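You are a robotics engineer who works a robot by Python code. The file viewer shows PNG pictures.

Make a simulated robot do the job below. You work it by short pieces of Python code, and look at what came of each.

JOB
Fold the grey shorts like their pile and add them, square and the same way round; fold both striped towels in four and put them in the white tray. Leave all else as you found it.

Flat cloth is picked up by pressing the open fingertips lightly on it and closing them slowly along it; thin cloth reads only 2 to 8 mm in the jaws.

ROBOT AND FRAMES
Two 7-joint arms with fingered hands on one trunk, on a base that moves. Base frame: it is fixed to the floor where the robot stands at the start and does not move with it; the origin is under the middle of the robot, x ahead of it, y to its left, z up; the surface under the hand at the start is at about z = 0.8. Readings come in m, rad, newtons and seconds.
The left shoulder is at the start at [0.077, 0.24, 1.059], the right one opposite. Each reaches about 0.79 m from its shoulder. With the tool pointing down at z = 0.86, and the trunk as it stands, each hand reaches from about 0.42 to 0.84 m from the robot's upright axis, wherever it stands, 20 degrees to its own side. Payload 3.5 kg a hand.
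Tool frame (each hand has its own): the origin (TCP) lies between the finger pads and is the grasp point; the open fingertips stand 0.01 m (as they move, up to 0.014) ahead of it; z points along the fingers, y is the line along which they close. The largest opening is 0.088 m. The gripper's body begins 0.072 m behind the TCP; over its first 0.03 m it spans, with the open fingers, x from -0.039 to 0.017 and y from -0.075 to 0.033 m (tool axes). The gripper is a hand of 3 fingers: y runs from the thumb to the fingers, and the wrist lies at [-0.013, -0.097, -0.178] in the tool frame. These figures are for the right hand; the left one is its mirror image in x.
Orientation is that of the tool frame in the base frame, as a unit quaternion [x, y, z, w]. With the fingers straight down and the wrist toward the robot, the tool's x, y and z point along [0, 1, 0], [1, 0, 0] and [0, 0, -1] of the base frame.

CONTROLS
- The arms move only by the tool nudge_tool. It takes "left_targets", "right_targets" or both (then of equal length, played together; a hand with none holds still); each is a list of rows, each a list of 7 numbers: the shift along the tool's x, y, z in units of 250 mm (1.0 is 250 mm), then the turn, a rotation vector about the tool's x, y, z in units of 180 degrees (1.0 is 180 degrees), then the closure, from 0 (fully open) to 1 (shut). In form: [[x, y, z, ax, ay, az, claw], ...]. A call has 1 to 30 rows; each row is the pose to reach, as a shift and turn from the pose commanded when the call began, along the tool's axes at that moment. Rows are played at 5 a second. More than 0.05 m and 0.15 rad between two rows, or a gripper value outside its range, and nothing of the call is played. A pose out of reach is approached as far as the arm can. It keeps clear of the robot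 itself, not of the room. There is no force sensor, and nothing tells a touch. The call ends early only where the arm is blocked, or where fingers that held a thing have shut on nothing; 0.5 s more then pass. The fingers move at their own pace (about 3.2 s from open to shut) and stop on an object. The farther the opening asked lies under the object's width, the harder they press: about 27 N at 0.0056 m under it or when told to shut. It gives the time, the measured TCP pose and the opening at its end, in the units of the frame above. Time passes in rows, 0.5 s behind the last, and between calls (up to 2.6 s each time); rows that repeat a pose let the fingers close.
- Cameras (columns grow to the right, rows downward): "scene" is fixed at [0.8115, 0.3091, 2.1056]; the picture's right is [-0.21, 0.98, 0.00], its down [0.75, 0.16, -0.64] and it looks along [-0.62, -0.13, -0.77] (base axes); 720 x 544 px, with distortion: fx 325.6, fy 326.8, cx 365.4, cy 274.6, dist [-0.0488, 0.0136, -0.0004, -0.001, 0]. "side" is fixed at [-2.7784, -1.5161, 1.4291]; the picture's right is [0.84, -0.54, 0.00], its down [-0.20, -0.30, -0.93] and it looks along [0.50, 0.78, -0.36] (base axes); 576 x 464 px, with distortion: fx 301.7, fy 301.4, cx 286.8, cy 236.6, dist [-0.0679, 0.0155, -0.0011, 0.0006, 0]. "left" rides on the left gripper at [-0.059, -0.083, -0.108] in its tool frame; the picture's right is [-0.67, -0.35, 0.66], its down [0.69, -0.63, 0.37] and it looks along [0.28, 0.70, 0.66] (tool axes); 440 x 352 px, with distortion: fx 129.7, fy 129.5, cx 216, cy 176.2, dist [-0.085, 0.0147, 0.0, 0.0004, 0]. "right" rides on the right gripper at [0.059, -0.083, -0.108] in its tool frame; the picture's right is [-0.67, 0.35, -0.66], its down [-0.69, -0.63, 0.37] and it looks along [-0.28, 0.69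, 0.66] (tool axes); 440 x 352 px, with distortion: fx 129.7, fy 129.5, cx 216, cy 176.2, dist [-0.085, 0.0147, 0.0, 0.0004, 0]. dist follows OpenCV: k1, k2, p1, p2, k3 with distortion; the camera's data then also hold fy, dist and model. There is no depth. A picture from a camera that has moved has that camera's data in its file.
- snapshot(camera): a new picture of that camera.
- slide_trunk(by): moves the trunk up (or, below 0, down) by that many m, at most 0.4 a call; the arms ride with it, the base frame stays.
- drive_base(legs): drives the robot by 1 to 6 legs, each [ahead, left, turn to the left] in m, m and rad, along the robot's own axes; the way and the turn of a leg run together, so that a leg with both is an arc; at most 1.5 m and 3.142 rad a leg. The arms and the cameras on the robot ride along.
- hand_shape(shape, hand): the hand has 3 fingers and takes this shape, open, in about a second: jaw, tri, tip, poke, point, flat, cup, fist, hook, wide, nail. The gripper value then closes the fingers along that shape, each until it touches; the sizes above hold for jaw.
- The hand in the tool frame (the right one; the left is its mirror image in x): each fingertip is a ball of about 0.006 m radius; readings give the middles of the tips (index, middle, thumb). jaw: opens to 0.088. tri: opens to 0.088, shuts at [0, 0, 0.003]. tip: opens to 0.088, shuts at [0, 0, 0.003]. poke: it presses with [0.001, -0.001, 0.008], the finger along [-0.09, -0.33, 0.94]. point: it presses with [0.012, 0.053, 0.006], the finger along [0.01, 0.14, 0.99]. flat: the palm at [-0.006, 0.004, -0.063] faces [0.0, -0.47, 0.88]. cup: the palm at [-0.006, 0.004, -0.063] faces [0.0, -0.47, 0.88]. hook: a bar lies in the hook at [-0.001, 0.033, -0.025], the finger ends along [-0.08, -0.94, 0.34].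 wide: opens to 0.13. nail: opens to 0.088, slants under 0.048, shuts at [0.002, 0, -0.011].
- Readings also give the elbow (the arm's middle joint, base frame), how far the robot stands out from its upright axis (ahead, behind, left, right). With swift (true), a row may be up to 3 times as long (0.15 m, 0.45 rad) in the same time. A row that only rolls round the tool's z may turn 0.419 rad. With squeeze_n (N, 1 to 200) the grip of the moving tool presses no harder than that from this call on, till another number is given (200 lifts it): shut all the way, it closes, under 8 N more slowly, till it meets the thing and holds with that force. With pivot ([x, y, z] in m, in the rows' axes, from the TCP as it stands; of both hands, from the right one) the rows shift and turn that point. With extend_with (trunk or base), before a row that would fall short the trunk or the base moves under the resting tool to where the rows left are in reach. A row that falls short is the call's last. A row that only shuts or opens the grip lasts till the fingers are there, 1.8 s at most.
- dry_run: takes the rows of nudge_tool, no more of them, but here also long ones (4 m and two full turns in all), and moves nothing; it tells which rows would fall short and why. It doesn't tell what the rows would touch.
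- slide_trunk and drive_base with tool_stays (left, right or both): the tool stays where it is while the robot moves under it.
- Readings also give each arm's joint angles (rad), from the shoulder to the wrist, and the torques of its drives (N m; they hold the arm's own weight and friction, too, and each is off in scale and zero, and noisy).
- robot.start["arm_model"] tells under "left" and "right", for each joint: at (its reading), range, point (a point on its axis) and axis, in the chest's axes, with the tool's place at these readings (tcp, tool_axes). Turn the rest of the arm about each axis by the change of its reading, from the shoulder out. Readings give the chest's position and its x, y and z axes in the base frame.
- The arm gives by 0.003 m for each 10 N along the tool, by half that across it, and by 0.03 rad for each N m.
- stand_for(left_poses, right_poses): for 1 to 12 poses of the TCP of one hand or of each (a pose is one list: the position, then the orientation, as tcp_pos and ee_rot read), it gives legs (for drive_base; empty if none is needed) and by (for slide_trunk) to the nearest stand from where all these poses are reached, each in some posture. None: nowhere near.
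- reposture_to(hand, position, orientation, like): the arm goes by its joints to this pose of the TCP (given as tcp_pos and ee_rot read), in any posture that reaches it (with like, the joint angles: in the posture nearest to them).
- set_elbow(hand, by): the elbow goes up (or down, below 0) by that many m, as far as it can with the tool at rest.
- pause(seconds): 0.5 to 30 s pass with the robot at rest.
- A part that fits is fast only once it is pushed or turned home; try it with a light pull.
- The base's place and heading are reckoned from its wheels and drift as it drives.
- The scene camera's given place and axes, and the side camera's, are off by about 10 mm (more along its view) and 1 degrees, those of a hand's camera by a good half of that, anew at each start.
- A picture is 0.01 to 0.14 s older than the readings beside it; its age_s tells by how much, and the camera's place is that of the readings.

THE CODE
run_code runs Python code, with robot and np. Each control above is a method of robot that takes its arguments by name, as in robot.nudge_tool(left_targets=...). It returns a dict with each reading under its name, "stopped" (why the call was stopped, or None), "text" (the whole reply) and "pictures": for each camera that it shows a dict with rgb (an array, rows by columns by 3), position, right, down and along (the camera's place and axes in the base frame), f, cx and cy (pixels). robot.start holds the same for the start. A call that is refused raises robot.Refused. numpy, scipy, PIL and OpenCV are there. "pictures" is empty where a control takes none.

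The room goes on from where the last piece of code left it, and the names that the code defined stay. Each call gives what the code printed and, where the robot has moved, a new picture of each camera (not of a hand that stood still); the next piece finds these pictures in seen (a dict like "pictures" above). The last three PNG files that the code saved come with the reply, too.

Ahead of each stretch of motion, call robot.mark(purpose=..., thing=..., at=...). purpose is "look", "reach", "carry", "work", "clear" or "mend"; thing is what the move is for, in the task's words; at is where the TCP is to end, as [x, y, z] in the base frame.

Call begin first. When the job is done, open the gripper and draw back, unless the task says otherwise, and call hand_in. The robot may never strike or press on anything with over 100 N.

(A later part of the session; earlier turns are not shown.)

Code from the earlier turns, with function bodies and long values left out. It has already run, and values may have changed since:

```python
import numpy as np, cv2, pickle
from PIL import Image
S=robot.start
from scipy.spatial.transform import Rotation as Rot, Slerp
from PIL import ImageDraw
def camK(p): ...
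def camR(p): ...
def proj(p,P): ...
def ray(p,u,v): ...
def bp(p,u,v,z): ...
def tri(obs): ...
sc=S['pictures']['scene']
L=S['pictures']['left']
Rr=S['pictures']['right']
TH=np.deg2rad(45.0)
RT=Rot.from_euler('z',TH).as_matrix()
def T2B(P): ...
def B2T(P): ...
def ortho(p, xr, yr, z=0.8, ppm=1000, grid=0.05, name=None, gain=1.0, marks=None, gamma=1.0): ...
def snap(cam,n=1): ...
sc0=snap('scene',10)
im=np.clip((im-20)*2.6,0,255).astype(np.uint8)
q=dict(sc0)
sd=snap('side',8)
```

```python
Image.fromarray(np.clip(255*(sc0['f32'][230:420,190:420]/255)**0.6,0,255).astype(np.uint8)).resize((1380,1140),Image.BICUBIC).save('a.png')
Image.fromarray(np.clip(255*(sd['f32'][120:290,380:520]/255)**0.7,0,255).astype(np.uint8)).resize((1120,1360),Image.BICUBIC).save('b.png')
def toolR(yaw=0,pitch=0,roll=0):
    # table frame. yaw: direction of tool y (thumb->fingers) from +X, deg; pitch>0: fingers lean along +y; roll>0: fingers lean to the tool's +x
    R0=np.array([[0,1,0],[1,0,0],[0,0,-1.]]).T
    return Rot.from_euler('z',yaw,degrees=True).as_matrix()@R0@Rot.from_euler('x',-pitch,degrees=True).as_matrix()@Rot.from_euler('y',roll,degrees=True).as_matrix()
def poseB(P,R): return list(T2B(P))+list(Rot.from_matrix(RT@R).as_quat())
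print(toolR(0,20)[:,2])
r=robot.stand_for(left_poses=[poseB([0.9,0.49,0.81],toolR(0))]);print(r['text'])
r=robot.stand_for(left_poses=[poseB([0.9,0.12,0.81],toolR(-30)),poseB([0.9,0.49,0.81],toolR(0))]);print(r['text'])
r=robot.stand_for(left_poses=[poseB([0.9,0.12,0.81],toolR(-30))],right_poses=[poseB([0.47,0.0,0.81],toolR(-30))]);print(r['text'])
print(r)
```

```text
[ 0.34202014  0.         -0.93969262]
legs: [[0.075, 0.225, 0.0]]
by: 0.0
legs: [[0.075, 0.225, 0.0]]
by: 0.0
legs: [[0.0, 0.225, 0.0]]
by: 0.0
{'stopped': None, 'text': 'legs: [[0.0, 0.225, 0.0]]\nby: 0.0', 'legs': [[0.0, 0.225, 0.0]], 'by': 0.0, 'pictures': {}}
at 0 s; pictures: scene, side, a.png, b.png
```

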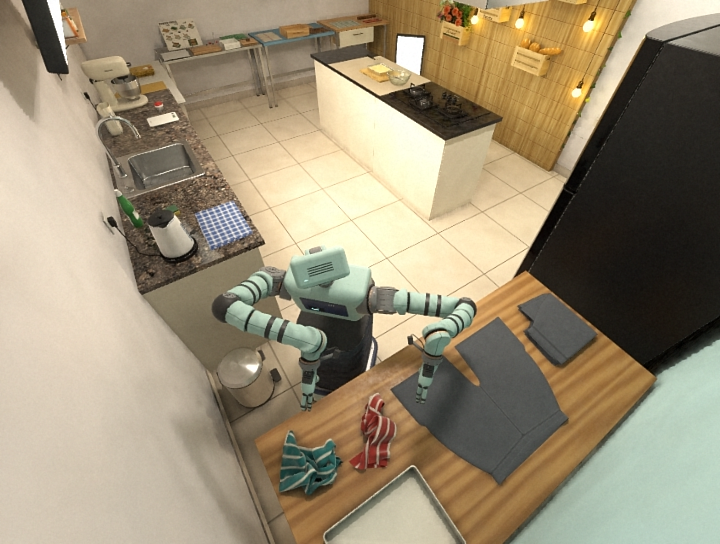

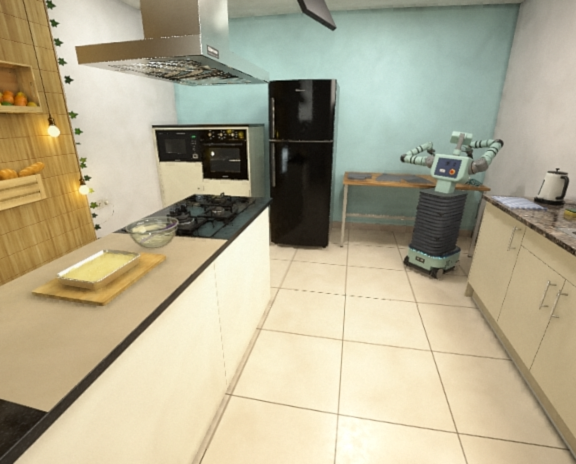

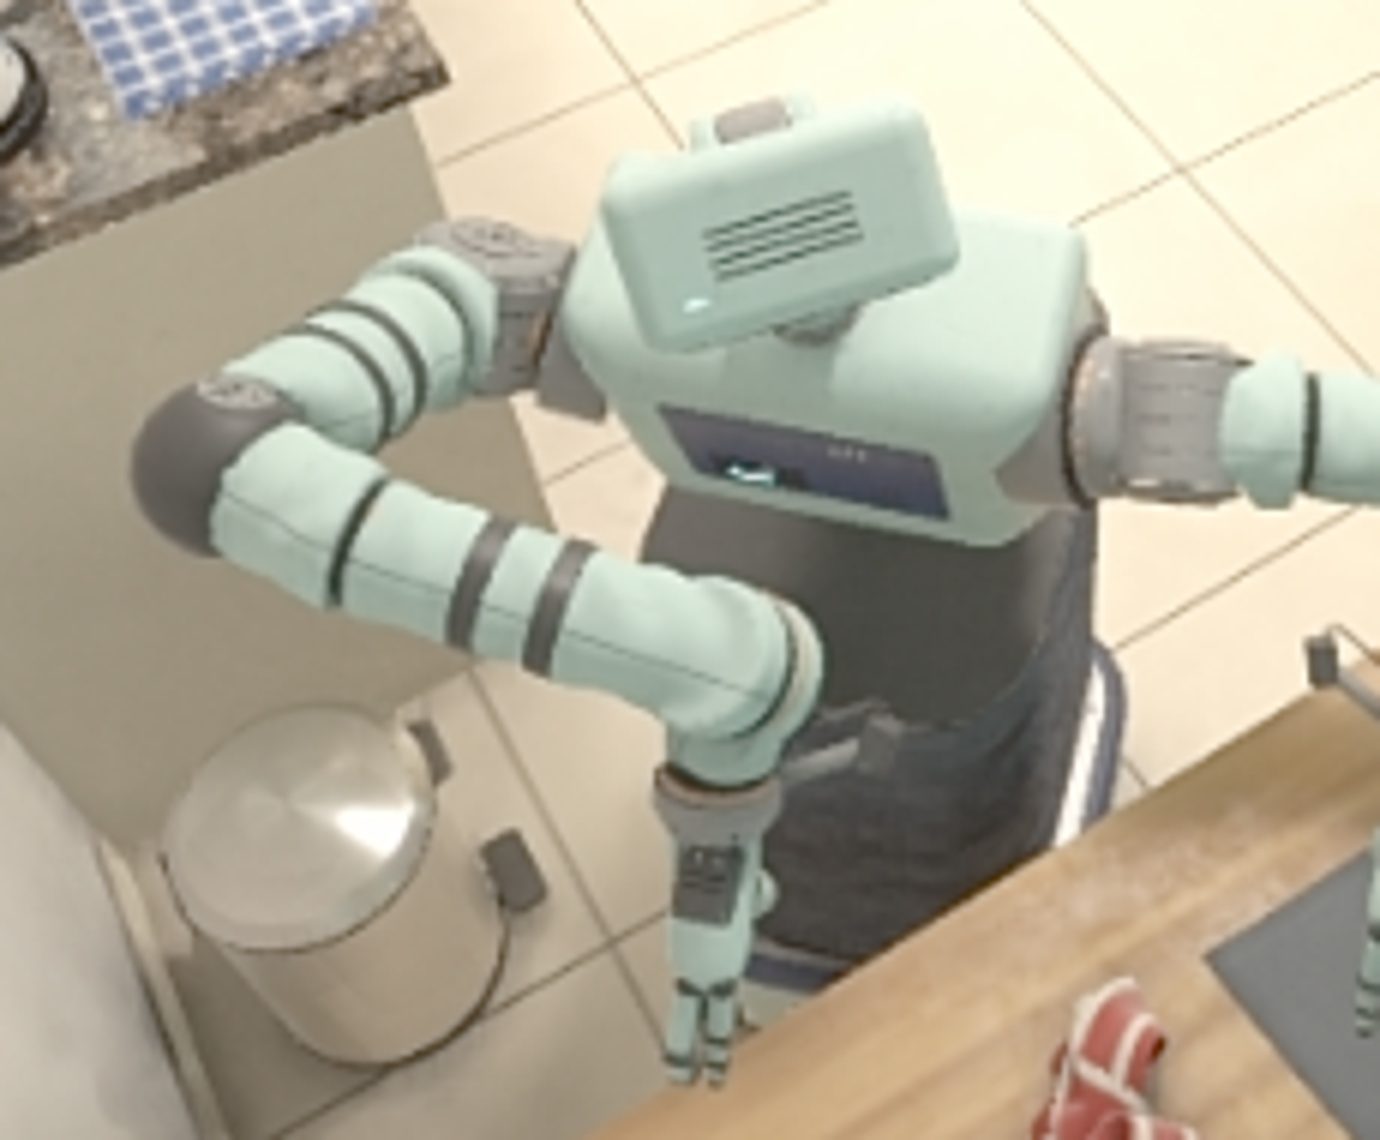

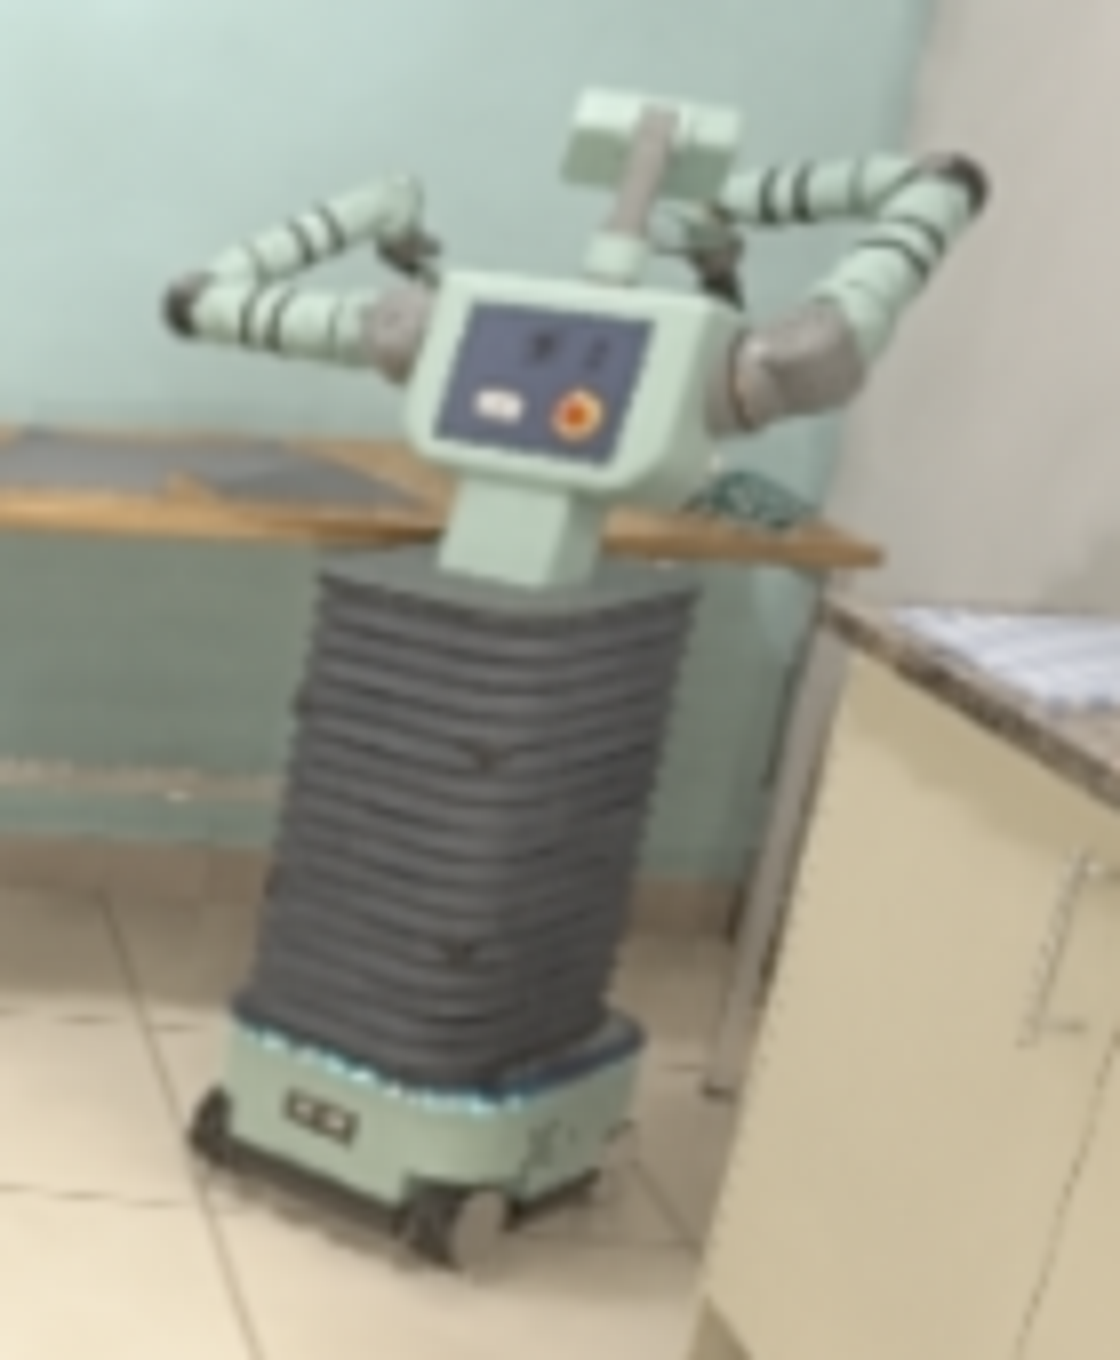

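```python
def overlay(p,box,scale,polys,name,gam=0.6):
    x0,y0,x1,y1=box
    src=p.get('f32',p['rgb'])
    I=Image.fromarray(np.clip(255*(src[y0:y1,x0:x1]/255.)**gam,0,255).astype(np.uint8)).resize((int((x1-x0)*scale),int((y1-y0)*scale)),Image.BICUBIC)
    d=ImageDraw.Draw(I)
    for P,c in polys:
        uv=(proj(p,np.array(P))+.5-[x0,y0])*scale
        if len(uv)==1: d.ellipse([uv[0,0]-4,uv[0,1]-4,uv[0,0]+4,uv[0,1]+4],outline=c)
        else: d.line([tuple(a) for a in uv],fill=c,width=1)
    I.save(name)
def rect(x0,x1,y0,y1,z): return [[x0,y0,z],[x1,y0,z],[x1,y1,z],[x0,y1,z],[x0,y0,z]]
polys=[(rect(-.18,.18,-.2,.2,0.76),'red'),(rect(-.25,.25,-.25,.25,0.22),'yellow'),(T2B(rect(.333,1.043,-.545,.96,.8)),'cyan'),([[0,0,0],[0,0,1.3]],'blue')]
overlay(sc0,(240,240,420,420),7,polys,'a.png',0.45)
overlay(sd,(330,120,520,290),7,polys,'b.png')
overlay(Rr,(0,200,220,352),6,polys,'c.png',0.5)
```

```text
at 0 s; pictures: a.png, b.png, c.png
```

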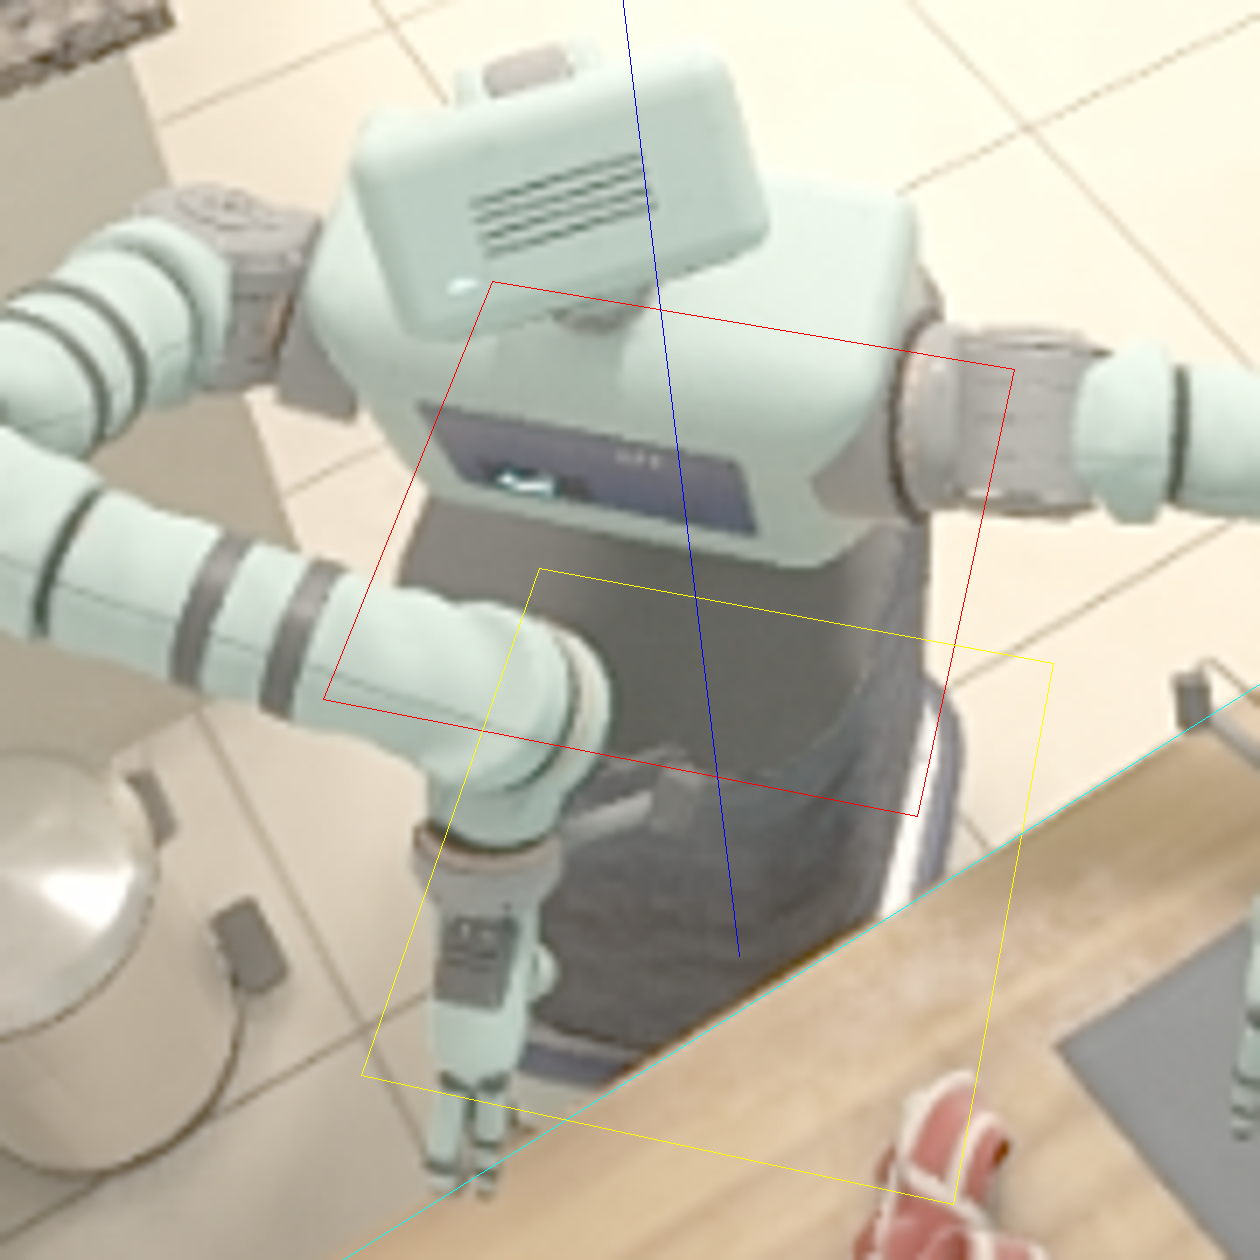

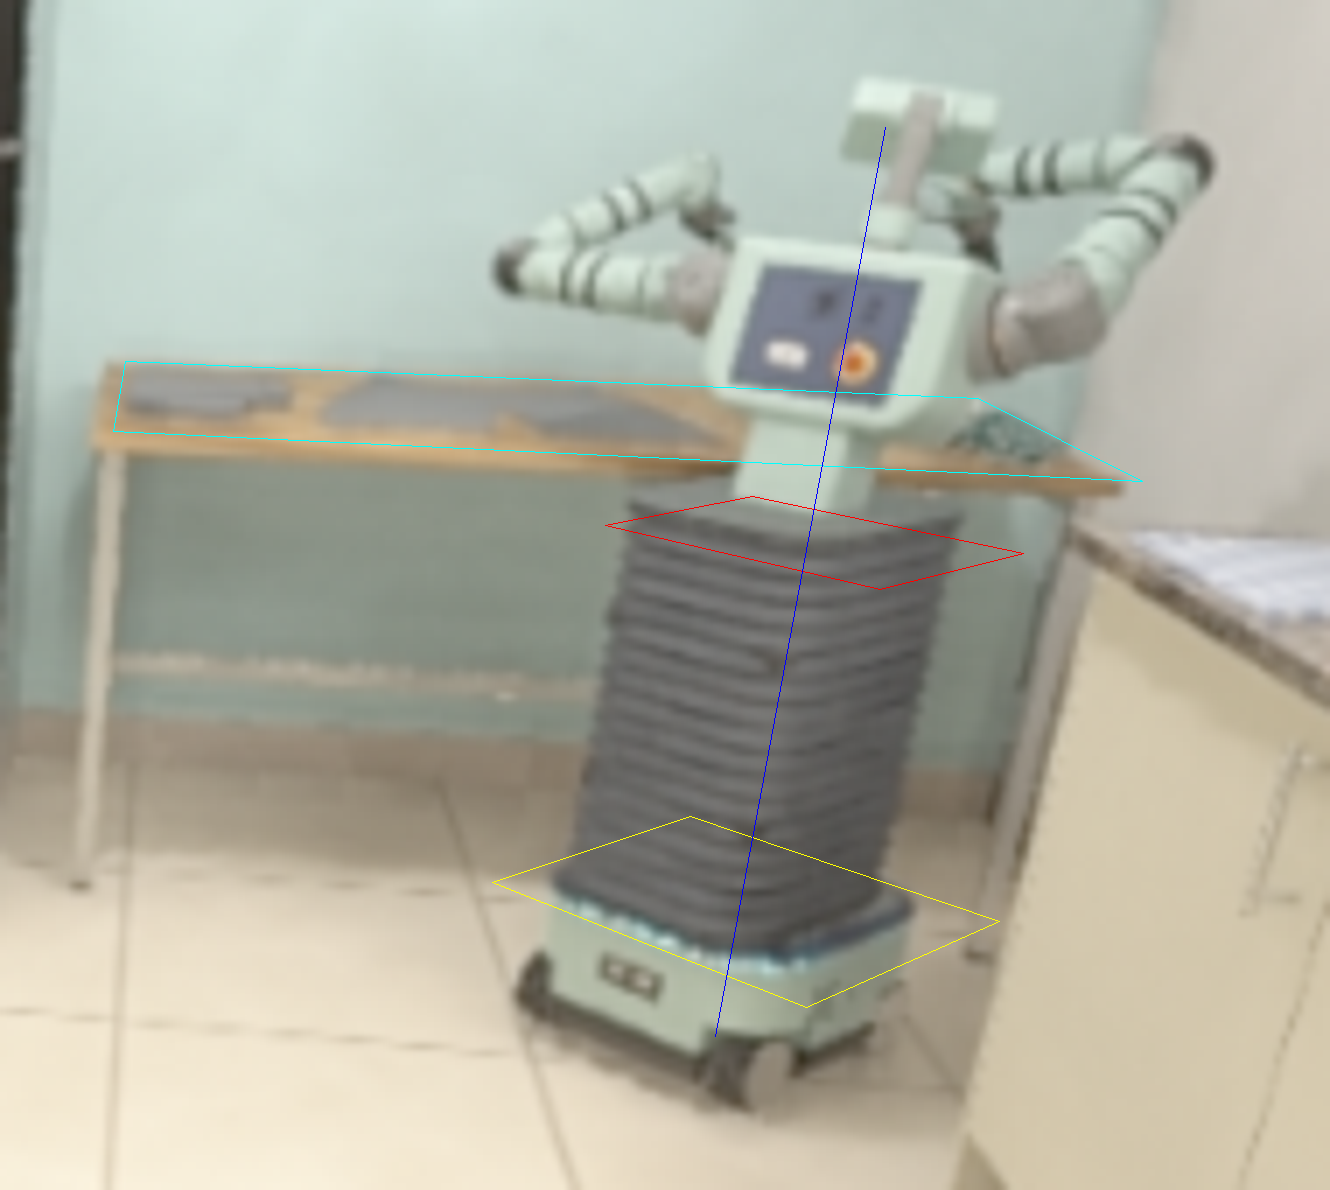

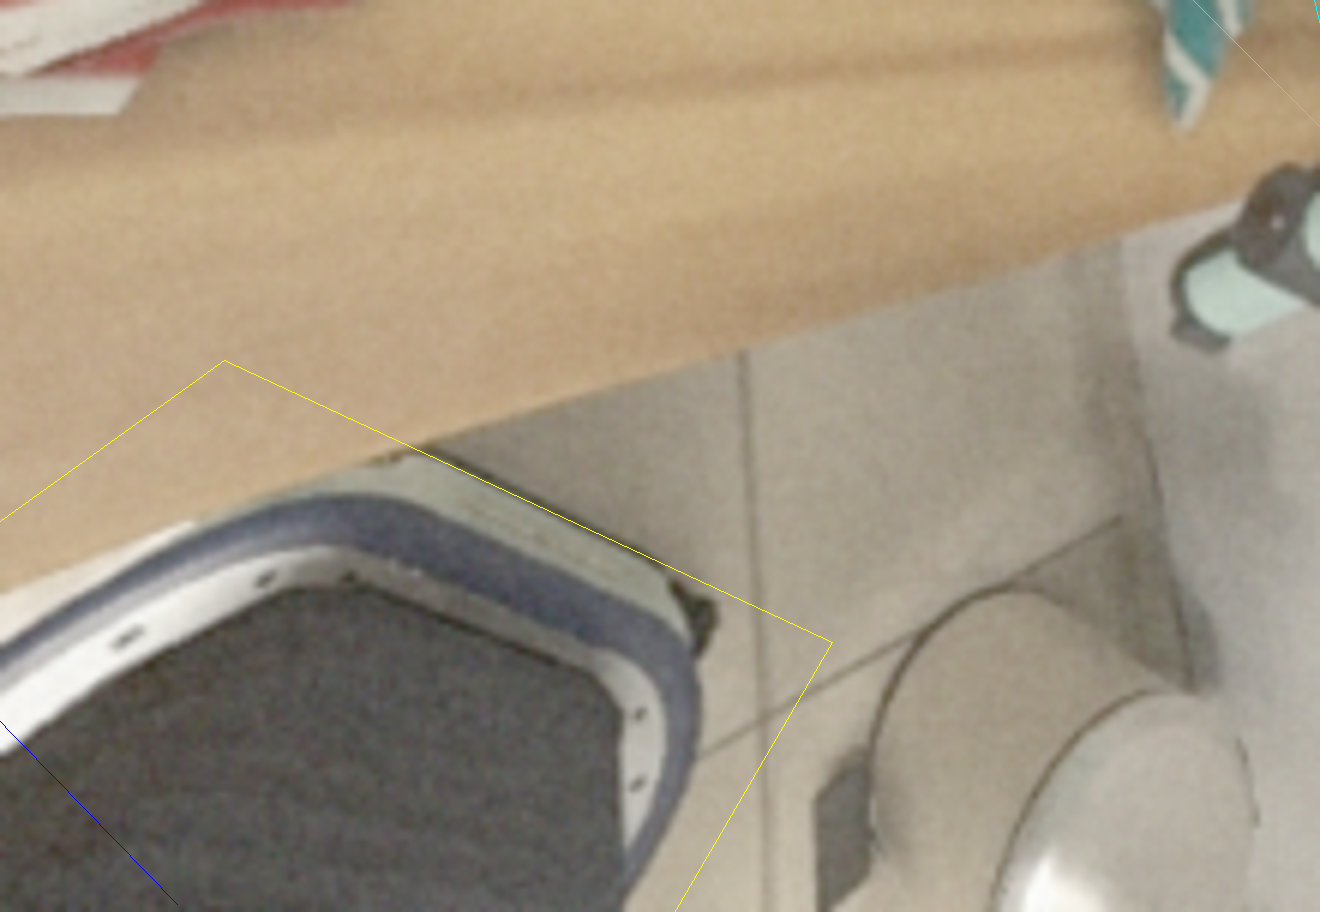

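```python
from scipy.optimize import least_squares
AM=S['arm_model']
def rod(a,t):
    K=np.array([[0,-a[2],a[1]],[a[2],0,-a[0]],[-a[1],a[0],0]]);return np.eye(3)+np.sin(t)*K+(1-np.cos(t))*K@K
for h in AM:
    m=AM[h]; m['_ax']=[np.array(a)/np.linalg.norm(a) for a in m['axis']]; m['_pt']=np.array(m['point']); m['_rg']=np.array(m['range'])
def fk(h,q):
    m=AM[h];R=np.eye(3);t=np.zeros(3);pts=[];axs=[]
    for i in range(7):
        p=m['_pt'][i];pts.append(R@p+t);axs.append(R@m['_ax'][i])
        Ri=rod(m['_ax'][i],q[i]-m['at'][i]); t=t+R@(p-Ri@p); R=R@Ri
    return R@np.array(m['tcp'])+t, R@np.array(m['tool_axes']).T, np.array(pts),np.array(axs)
CH_P=np.array(S['chest position'])-[0.0016,0.0003,0];CH_R=np.array(S['chest axes']).T
for h in AM:
    p,R,pts,ax=fk(h,S[h+'_joint angles']); print(h,CH_P+CH_R@p,S[h+'_tcp_pos']); print(np.round(pts@CH_R.T+CH_P,3))
print('fridge foot',B2T(bp(sd,328,246.5,0)),B2T(bp(sd,271,245,0)),'table leg',B2T(bp(sd,341.5,246.5,0)))
for uv in [(516,272),(560,194),(650,32),(648,369)]:
    d=B2T(ray(sc0,*uv));o=B2T(sc0['position'])
    print(uv,[np.round(o+d*(y-o[1])/d[1],2) for y in (1.0,1.05,1.1)])
print('bin',B2T(bp(sc0,240,368,0.4)),B2T(bp(sc0,272,377,0.02)),'counter corner',B2T(bp(sc0,264,241,0.9)))
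def rows_from(P0,R0,poses):
    out=[]
    for P,R,c in poses:
        out.append(list(R0.T@(np.array(P)-P0)/0.25)+list(Rot.from_matrix(R0.T@R).as_rotvec()/np.pi)+[c])
    return out
P0=np.array(S['left_tcp_pos']);R0=Rot.from_quat(S['left_ee_rot']).as_matrix()
for x in (0.72,0.76,0.80,0.85,0.9):
    r=robot.dry_run(left_targets=rows_from(P0,R0,[([x,0.26,0.81],R0,0)]));print(x,r['text'])
```

```text
left [0.37444392 0.41169211 1.02575215] [0.3792, 0.4135, 1.0228]
[[0.081 0.173 1.056]
 [0.075 0.24  1.059]
 [0.062 0.329 1.055]
 [0.055 0.542 1.064]
 [0.134 0.521 1.115]
 [0.277 0.424 1.203]
 [0.31  0.424 1.16 ]]
right [0.48148704 0.06562611 1.04465918] [0.486, 0.068, 1.042]
[[ 0.081 -0.173  1.056]
 [ 0.102 -0.23   1.085]
 [ 0.175 -0.239  1.138]
 [ 0.35  -0.23   1.258]
 [ 0.377 -0.138  1.258]
 [ 0.384  0.053  1.222]
 [ 0.418  0.053  1.178]]
fridge foot [0.33983837 1.11653211 0.        ] [0.23949583 1.80103908 0.        ] table leg [0.37409014 0.9566875  0.        ]
(516, 272) [array([0.28, 1.  , 0.71]), array([0.26, 1.05, 0.66]), array([0.24, 1.1 , 0.6 ])]
(560, 194) [array([0.28, 1.  , 1.25]), array([0.26, 1.05, 1.21]), array([0.25, 1.1 , 1.18])]
(650, 32) [array([0.29, 1.  , 1.84]), array([0.27, 1.05, 1.83]), array([0.25, 1.1 , 1.82])]
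(648, 369) [array([1.  , 1.  , 0.77]), array([1.01, 1.05, 0.72]), array([1.02, 1.1 , 0.67])]
bin [-0.20546459 -0.53349894  0.4       ] [-0.25149406 -0.41457694  0.02      ] counter corner [-0.52397479 -0.13455341  0.9       ]
0.72 every row is in reach
left fingertips at the last pose, as now bent (base frame): [[0.768, 0.254, 0.811], [0.769, 0.268, 0.81], [0.669, 0.258, 0.812]]
0.76 every row is in reach
left fingertips at the last pose, as now bent (base frame): [[0.808, 0.254, 0.811], [0.809, 0.268, 0.81], [0.709, 0.258, 0.812]]
0.8 left hand would fall short: row 1 (row 1: the arm is stretched; short by 0.013 m and 0.0 rad; the last pose is in reach with the trunk moved by -0.1 m; with extend_with the robot looks for a place from which the rows are in reach)
left fingertips at the last pose, as now bent (base frame): [[0.848, 0.254, 0.811], [0.849, 0.268, 0.81], [0.749, 0.258, 0.812]]
0.85 left hand would fall short: row 1 (row 1: the arm is stretched; short by 0.069 m and 0.0 rad; no clear posture reaches the last pose from here; it does with the base 0.1 m ahead and 0.0 to the left and the trunk moved by -0.15; with extend_with the robot looks for a place from which the rows are in reach)
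left fingertips at the last pose, as now bent (base frame): [[0.898, 0.254, 0.811], [0.899, 0.268, 0.81], [0.799, 0.258, 0.812]]
0.9 left hand would fall short: row 1 (row 1: the arm is stretched; short by 0.123 m and 0.0 rad; no clear posture reaches the last pose from here; it does with the base 0.1 m ahead and 0.0 to the left and the trunk moved by -0.15; with extend_with the robot looks for a place from which the rows are in reach)
left fingertips at the last pose, as now bent (base frame): [[0.948, 0.253, 0.811], [0.949, 0.267, 0.81], [0.849, 0.258, 0.812]]
at 0 s; pictures: scene, side
```

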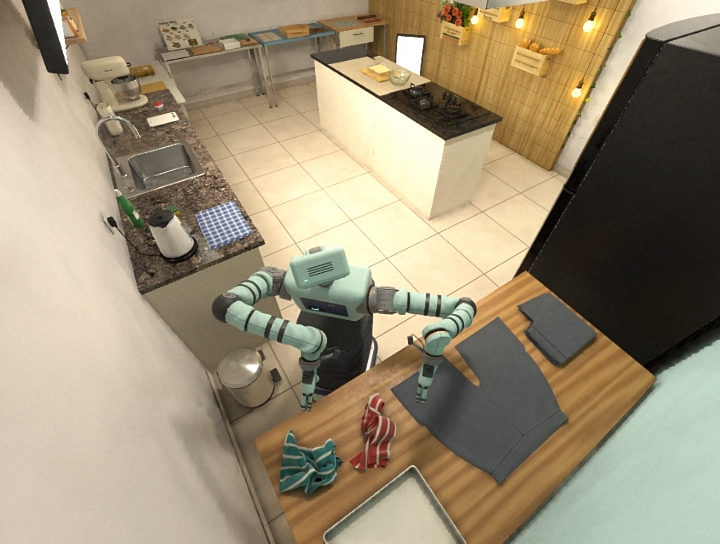

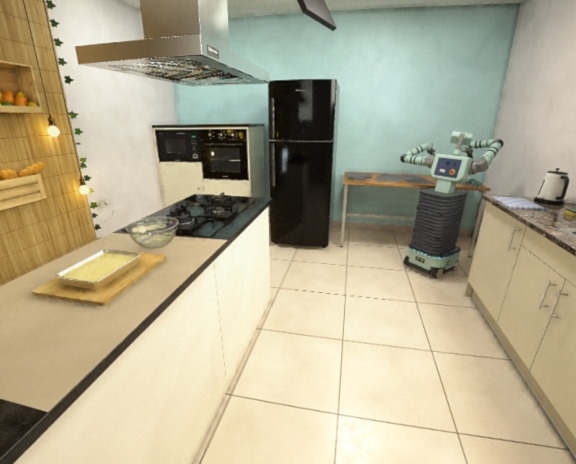

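```python
ortho(sc0,(-0.35,0.4),(-0.35,0.35),z=0.79,ppm=1400,name='a.png',gamma=0.45);
q=dict(sc0); q['rgb']=np.clip((sc0['f32']-10)*1.6,0,255).astype(np.uint8)
ortho(q,(0.4,1.0),(-0.08,0.68),z=0.803,ppm=2000,name='b.png');
tips={h:np.array(S[h+'_tcp_pos'])+np.array(S[h+'_fingertips'])@Rot.from_quat(S[h+'_ee_rot']).as_matrix().T for h in ('left','right')}
overlay(sc0,(290,360,440,425),12,[([p],'red') for h in tips for p in tips[h]],'c.png')
```

```text
at 0 s; pictures: a.png, b.png, c.png
```

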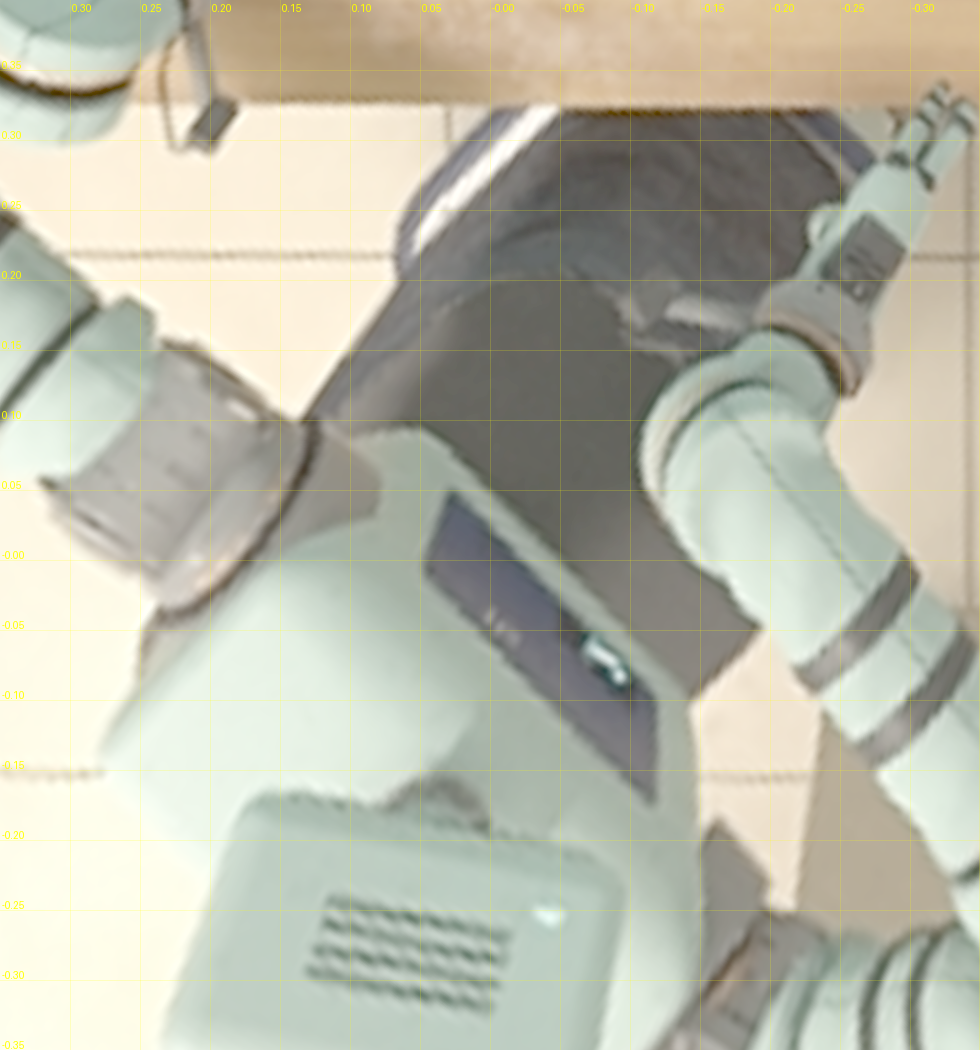

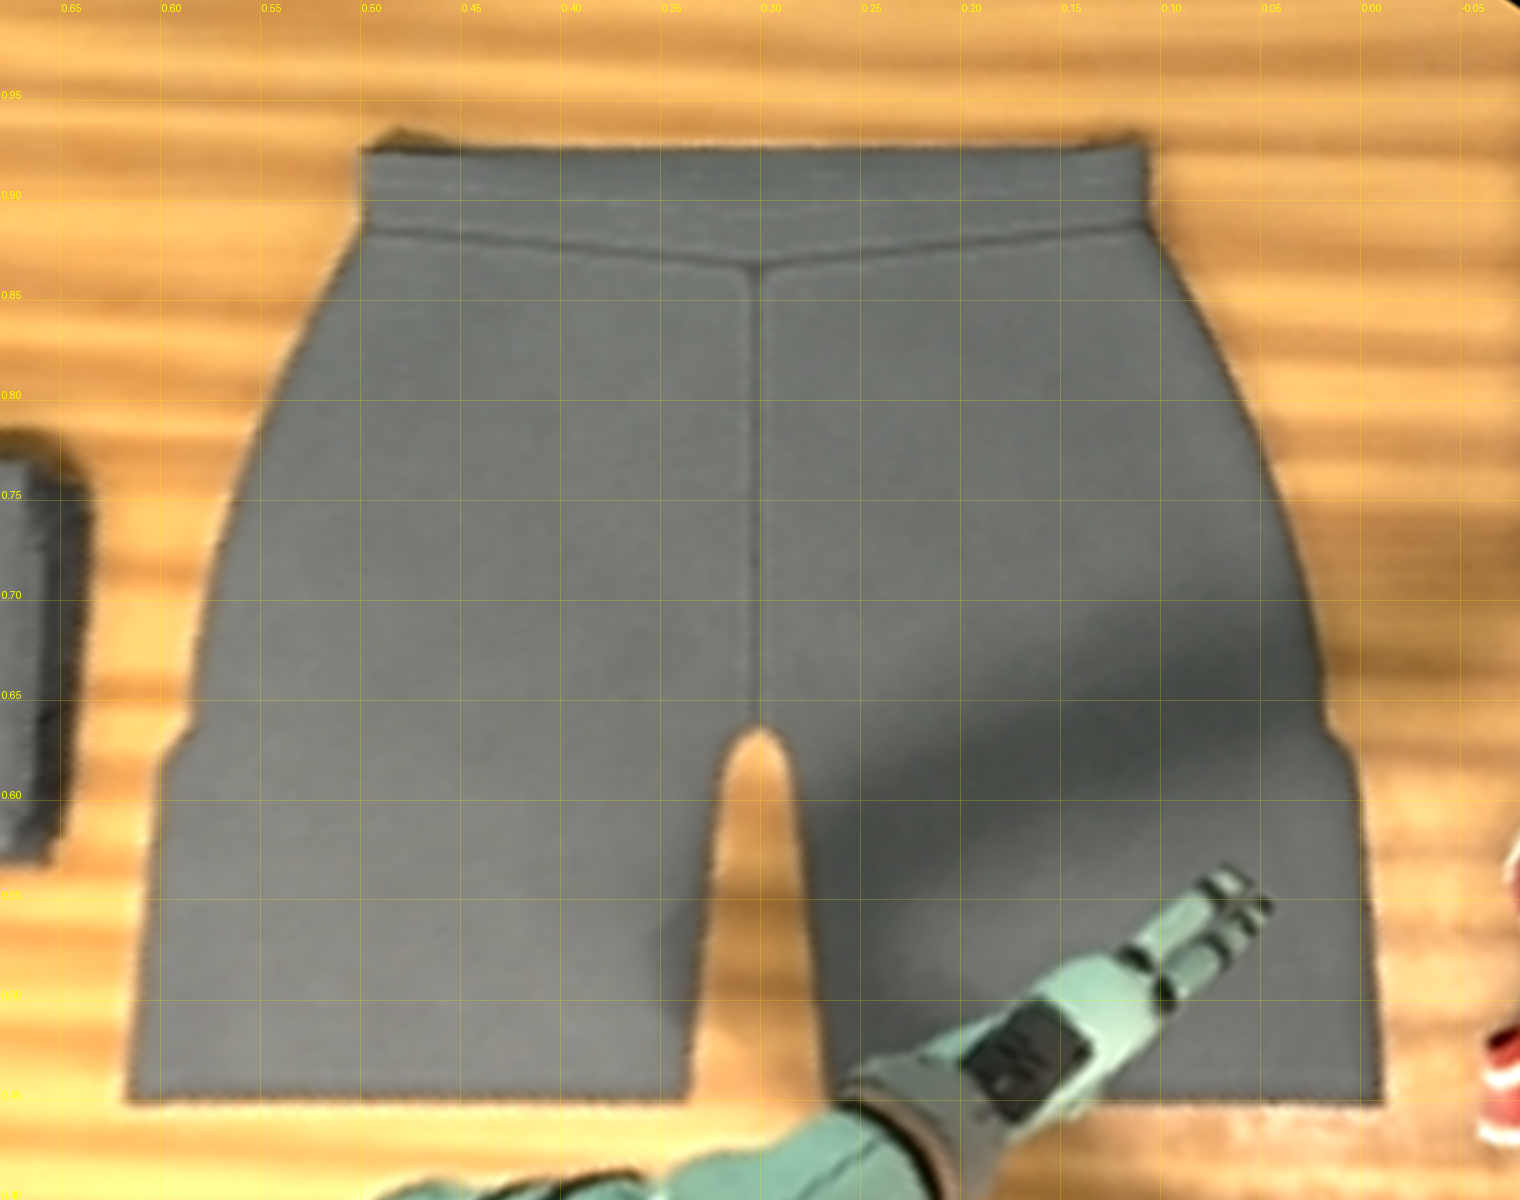

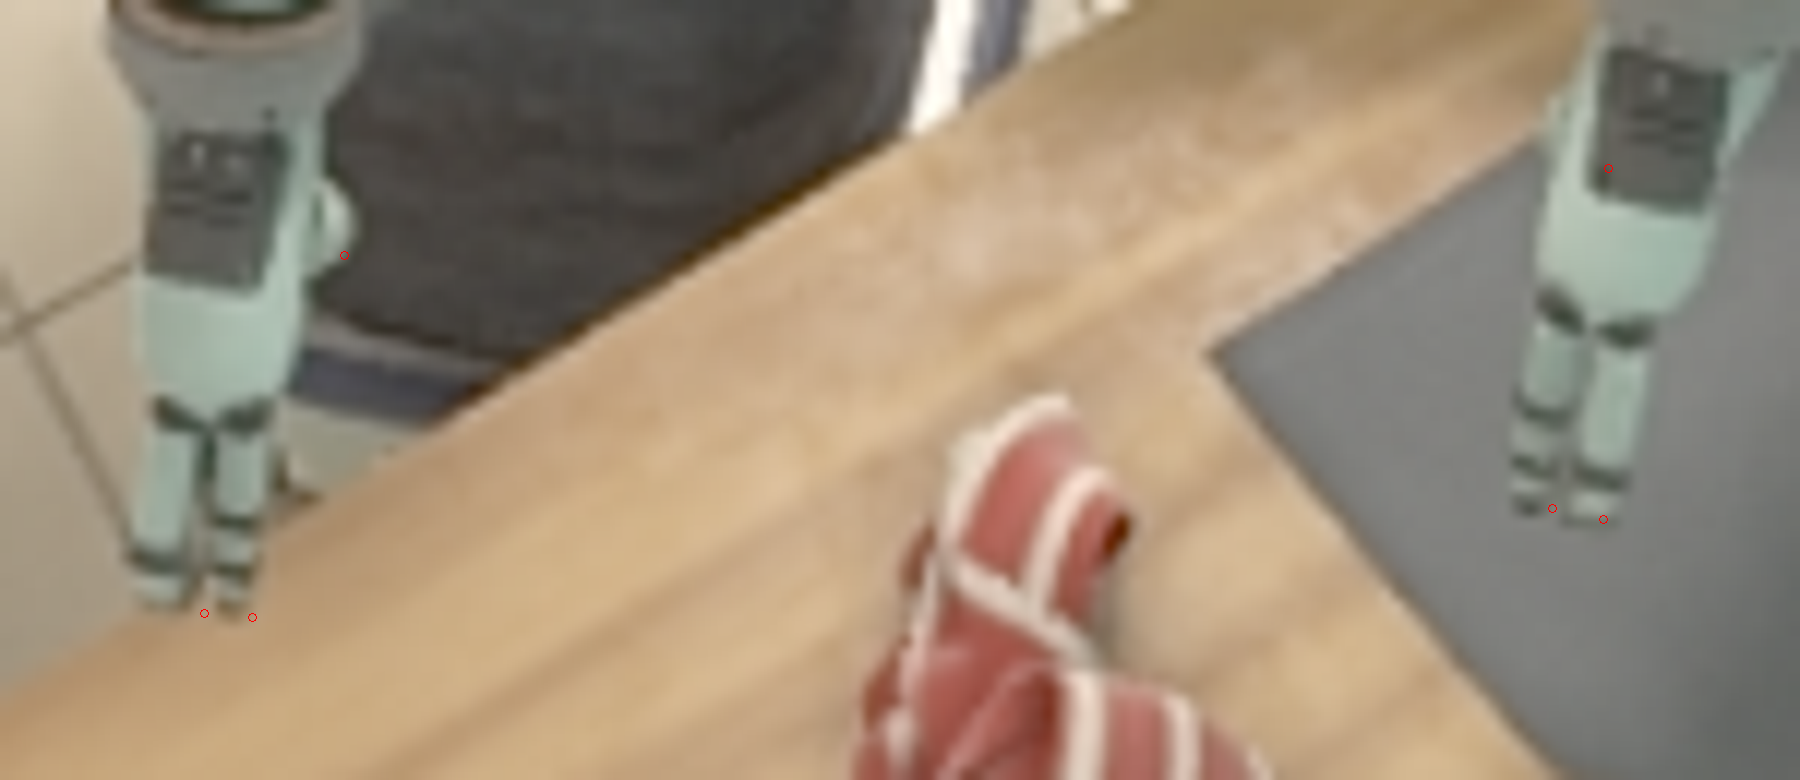

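```python
def Rz(d): return Rot.from_euler('z',d,degrees=True).as_matrix()
CH_P=np.array([0.0473-0.0016,0,1.0645]); CH_R=Rot.from_euler('y',0.251).as_matrix()
CH_P=CH_P+np.array([0.0045,0,-0.003])
def ik(h,P,R,q0,w=0.0,qn=None,it=60):
    # P,R in the robot's frame
    Pc=CH_R.T@(P-CH_P);Rc=CH_R.T@R;q=np.array(q0,float);rg=AM[h]['_rg']
    for i in range(it):
        p,Rr_,pts,ax=fk(h,q)
        e=np.r_[Pc-p,0.3*Rot.from_matrix(Rc@Rr_.T).as_rotvec()]
        if np.linalg.norm(e)<3e-4: break
        J=np.vstack([np.cross(ax,p-pts).T,0.3*ax.T])
        dq=J.T@np.linalg.solve(J@J.T+2e-4*np.eye(6),e)
        n=np.abs(dq).max()
        if n>0.3: dq*=0.3/n
        q=np.clip(q+dq,rg[:,0]+.03,rg[:,1]-.03)
    return q,np.linalg.norm(e)
def segd(a,b,c,d):
    t=np.linspace(0,1,9)[:,None];A=a+(b-a)*t;u=d-c
    s=np.clip((A-c)@u/max(u@u,1e-9),0,1)[:,None];return np.linalg.norm(A-(c+s*u),axis=1).min()
def caps(h,q):
    p,R,pts,ax=fk(h,q);pts=pts@CH_R.T+CH_P;p=CH_P+CH_R@p;R=CH_R@R
    sx=1 if h=='right' else -1
    palm=p+R@[-0.01*sx,-0.02,-0.075];cam=p+R@[0.059*sx,-0.083,-0.108]
    return [(pts[1],pts[3],.05),(pts[3],pts[5],.048),(pts[5],palm,.042),(palm,p,.025),(cam,cam,.025)]
def clear(ql,qr):
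    A=caps('left',ql);B=caps('right',qr)
    return min(segd(a,b,c,d)-r-s for a,b,r in A for c,d,s in B)
def torso_clear(h,q):
    m=9
    for a,b,r in caps(h,q)[1:]:
        for t in np.linspace(0,1,5):
            c=CH_R.T@(a+(b-a)*t-CH_P);d=np.maximum(np.abs(c-[0,0,-0.02])-[0.1,0.16,0.12],0);m=min(m,np.linalg.norm(d)-r)
    return m
def toRobot(st,P,R):
    M=Rz(st[2]);return M.T@(np.array(P)-[st[0],st[1],0]),M.T@R
QL0=np.array(S['left_joint angles']);QR0=np.array(S['right_joint angles'])
def arc(a,yl,yr,XW=0.875):
    t=a/180
    out=[]
    for X,r,y in ((XW,0.15,yl),(0.48,0.265,yr)):
        P=np.array([X,0.301-r*np.cos(np.deg2rad(a)),0.812+r*np.sin(np.deg2rad(a))])
        out.append((P,Rot.from_euler('x',-25*t,degrees=True).as_matrix()@toolR(y)))
    return out
print(arc(180,-50,-60)[0][1][:,2])
for psi,Xb in ((-45,.10),(-30,.10),(-60,.10)):
  for Yb in (0.3,0.4,0.5,0.6,0.7,0.8):
    ql,qr=QL0,QR0;s=''
    for a in (0,30,60,90,120,150,180):
        (Pl,Rl),(Pr,Rr2)=arc(a,-50,-60)
        ql,el=ik('left',*toRobot((Xb,Yb,psi),Pl,Rl),ql);qr,er=ik('right',*toRobot((Xb,Yb,psi),Pr,Rr2),qr)
        s+=' | %2.0f %2.0f c%3.0f t%2.0f'%(el*100,er*100,clear(ql,qr)*100,torso_clear('right',qr)*100)
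    print(psi,Yb,s)
```

```text
[ 0.         -0.42261826 -0.90630779]
-45 0.3  |  8  0 c 22 t17 |  0  0 c 16 t11 |  0  0 c 10 t 7 |  0  0 c  1 t 5 |  0 29 c 17 t 3 |  0 34 c 17 t 3 |  0 89 c 33 t 8
-45 0.4  | 21  0 c 31 t20 | 11  0 c 25 t17 |  0  0 c 15 t12 |  0  0 c  6 t 8 |  0  7 c  2 t 3 | 16 30 c  9 t 3 | 32 41 c  9 t 3
-45 0.5  | 34  0 c 37 t22 | 27  0 c 35 t19 | 15  0 c 24 t17 |  0  0 c 11 t10 |  0  0 c  1 t 4 | 14 13 c -0 t 2 | 38 29 c  4 t 2
-45 0.6  | 47  0 c 37 t23 | 40  0 c 37 t22 | 30  0 c 34 t19 | 17  0 c 21 t16 |  3  0 c  7 t 6 | 13  0 c -3 t-2 |  9 16 c  4 t 6
-45 0.7  | 59  0 c 37 t24 | 53  0 c 37 t22 | 44  0 c 37 t21 | 32  0 c 30 t18 | 20  0 c 16 t12 | 16  0 c  4 t 4 | 36  1 c  9 t 6
-45 0.8  | 71  3 c 37 t23 | 66  0 c 37 t22 | 56  0 c 37 t21 | 48  0 c 37 t19 | 35  0 c 26 t17 | 23  0 c 14 t10 | 35  0 c 15 t 8
-30 0.3  | 27  0 c 29 t18 | 20  0 c 23 t13 | 10  0 c 14 t 9 |  4  0 c  2 t 8 | 11 17 c 12 t 3 | 22 37 c  9 t 3 | 35 46 c 16 t 3
-30 0.4  | 38  0 c 37 t20 | 32  0 c 33 t16 | 22  0 c 24 t14 | 11  0 c 11 t 9 |  8  0 c -2 t 4 | 20 21 c  6 t 3 | 40 37 c  7 t 3
-30 0.5  | 49  0 c 37 t23 | 43  0 c 37 t19 | 35  0 c 33 t17 | 24  0 c 20 t13 | 14  0 c  6 t 6 | 18  2 c -6 t-1 | 18 21 c  6 t 6
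-30 0.6  | 60  0 c 37 t26 | 55  0 c 37 t24 | 47  0 c 37 t19 | 36  0 c 30 t17 | 27  0 c 15 t 9 | 21  0 c  3 t 4 | 34  4 c  9 t 7
-30 0.7  | 72  0 c 37 t27 | 67  0 c 37 t27 | 59  0 c 37 t23 | 49  0 c 37 t19 | 39  0 c 24 t14 | 33  0 c 13 t 8 | 38  0 c 14 t10
-30 0.8  | 83  0 c 37 t27 | 79  0 c 37 t27 | 71  0 c 37 t26 | 61  0 c 37 t22 | 51  0 c 34 t17 | 45  0 c 22 t13 | 47  0 c 22 t15
-60 0.3  |  0  0 c 15 t13 |  0  0 c 11 t 7 |  0  0 c  8 t 5 |  0 10 c 12 t 4 |  0 34 c 15 t 4 |  0 48 c 15 t 4 |  0 55 c 15 t 4
-60 0.4  |  0  0 c 23 t17 |  0  0 c 19 t14 |  0  0 c 13 t 9 |  0  0 c  7 t 6 |  0 17 c 13 t 4 |  0 33 c 14 t 4 |  0 45 c 12 t 4
-60 0.5  | 19  0 c 30 t19 |  5  0 c 24 t17 |  0  0 c 18 t15 |  0  0 c  9 t 8 |  0  0 c  0 t 2 |  0 20 c  8 t 4 |  0 34 c  7 t 3
-60 0.6  | 36  0 c 34 t20 | 29  0 c 30 t18 | 10  0 c 23 t16 |  0  0 c 14 t13 |  0  0 c  4 t 4 |  7  7 c -4 t-1 | 36 24 c -2 t-1
-60 0.7  | 43  2 c 35 t18 | 41 35 c 26 t12 | 24 131 c 29 t 3 | 13 111 c 14 t 4 |  0 32 c 14 t 5 |  9 31 c  8 t 1 |  4 34 c  9 t 3
-60 0.8  | 61  9 c 36 t20 | 56  5 c 35 t18 | 47 147 c 29 t 3 | 35 101 c 34 t17 | 34  0 c 15 t15 | 49  0 c  6 t 7 | 72  0 c 10 t 6
at 0 s; pictures: none, as the robot has not moved
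```

```python
def ik(h,P,R,q0,w=0.002):
    Pc=CH_R.T@(P-CH_P);Rc=CH_R.T@R;rg=AM[h]['_rg'];q0=np.clip(np.array(q0,float),rg[:,0]+.04,rg[:,1]-.04)
    def f(q):
        p,R_,pts,ax=fk(h,q);return np.r_[p-Pc,0.3*Rot.from_matrix(R_@Rc.T).as_rotvec(),w*(q-q0)]
    def J(q):
        p,R_,pts,ax=fk(h,q);return np.vstack([np.cross(ax,p-pts).T,0.3*ax.T,w*np.eye(7)])
    s=least_squares(f,q0,J,bounds=(rg[:,0]+.03,rg[:,1]-.03),max_nfev=60,xtol=1e-5,ftol=1e-5)
    return s.x,np.linalg.norm(s.fun[:6])
for x in (0.6,0.7,0.72,0.76,0.8,0.85):
    q,e=ik('left',np.array([x,0.26,0.81]),toolR(0),QL0);print(x,np.round(q,2),round(e,3))
(Pl,Rl),_=arc(0,-50,-60);print(Pl,toRobot((.1,.3,-45),Pl,Rl))
print(ik('left',*toRobot((.1,.3,-45),Pl,Rl),QL0))
```

```text
0.6 [-1.12  2.54  1.01  1.73  1.24 -0.67  1.51] 0.022
0.7 [-1.12  2.54  1.03  1.56  1.4  -0.54  1.23] 0.092
0.72 [-1.12  2.54  1.04  1.53  1.42 -0.53  1.2 ] 0.108
0.76 [-1.12  2.54  1.04  1.49  1.46 -0.5   1.13] 0.139
0.8 [-1.12  2.54  1.05  1.45  1.48 -0.47  1.08] 0.171
0.85 [ 1.61  0.47 -1.03  0.2   1.5  -0.85  0.3 ] 0.053
[0.875 0.151 0.812] (array([0.65336667, 0.44264885, 0.812     ]), array([[ 0.08715574,  0.9961947 ,  0.        ],
       [ 0.9961947 , -0.08715574,  0.        ],
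       [ 0.        ,  0.        , -1.        ]]))
(array([-1.12192   ,  2.53563   ,  0.68728036,  1.20216476,  2.6729863 ,
       -0.3379396 , -0.2178477 ]), np.float64(0.026490432648062664))
at 0 s; pictures: none, as the robot has not moved
```

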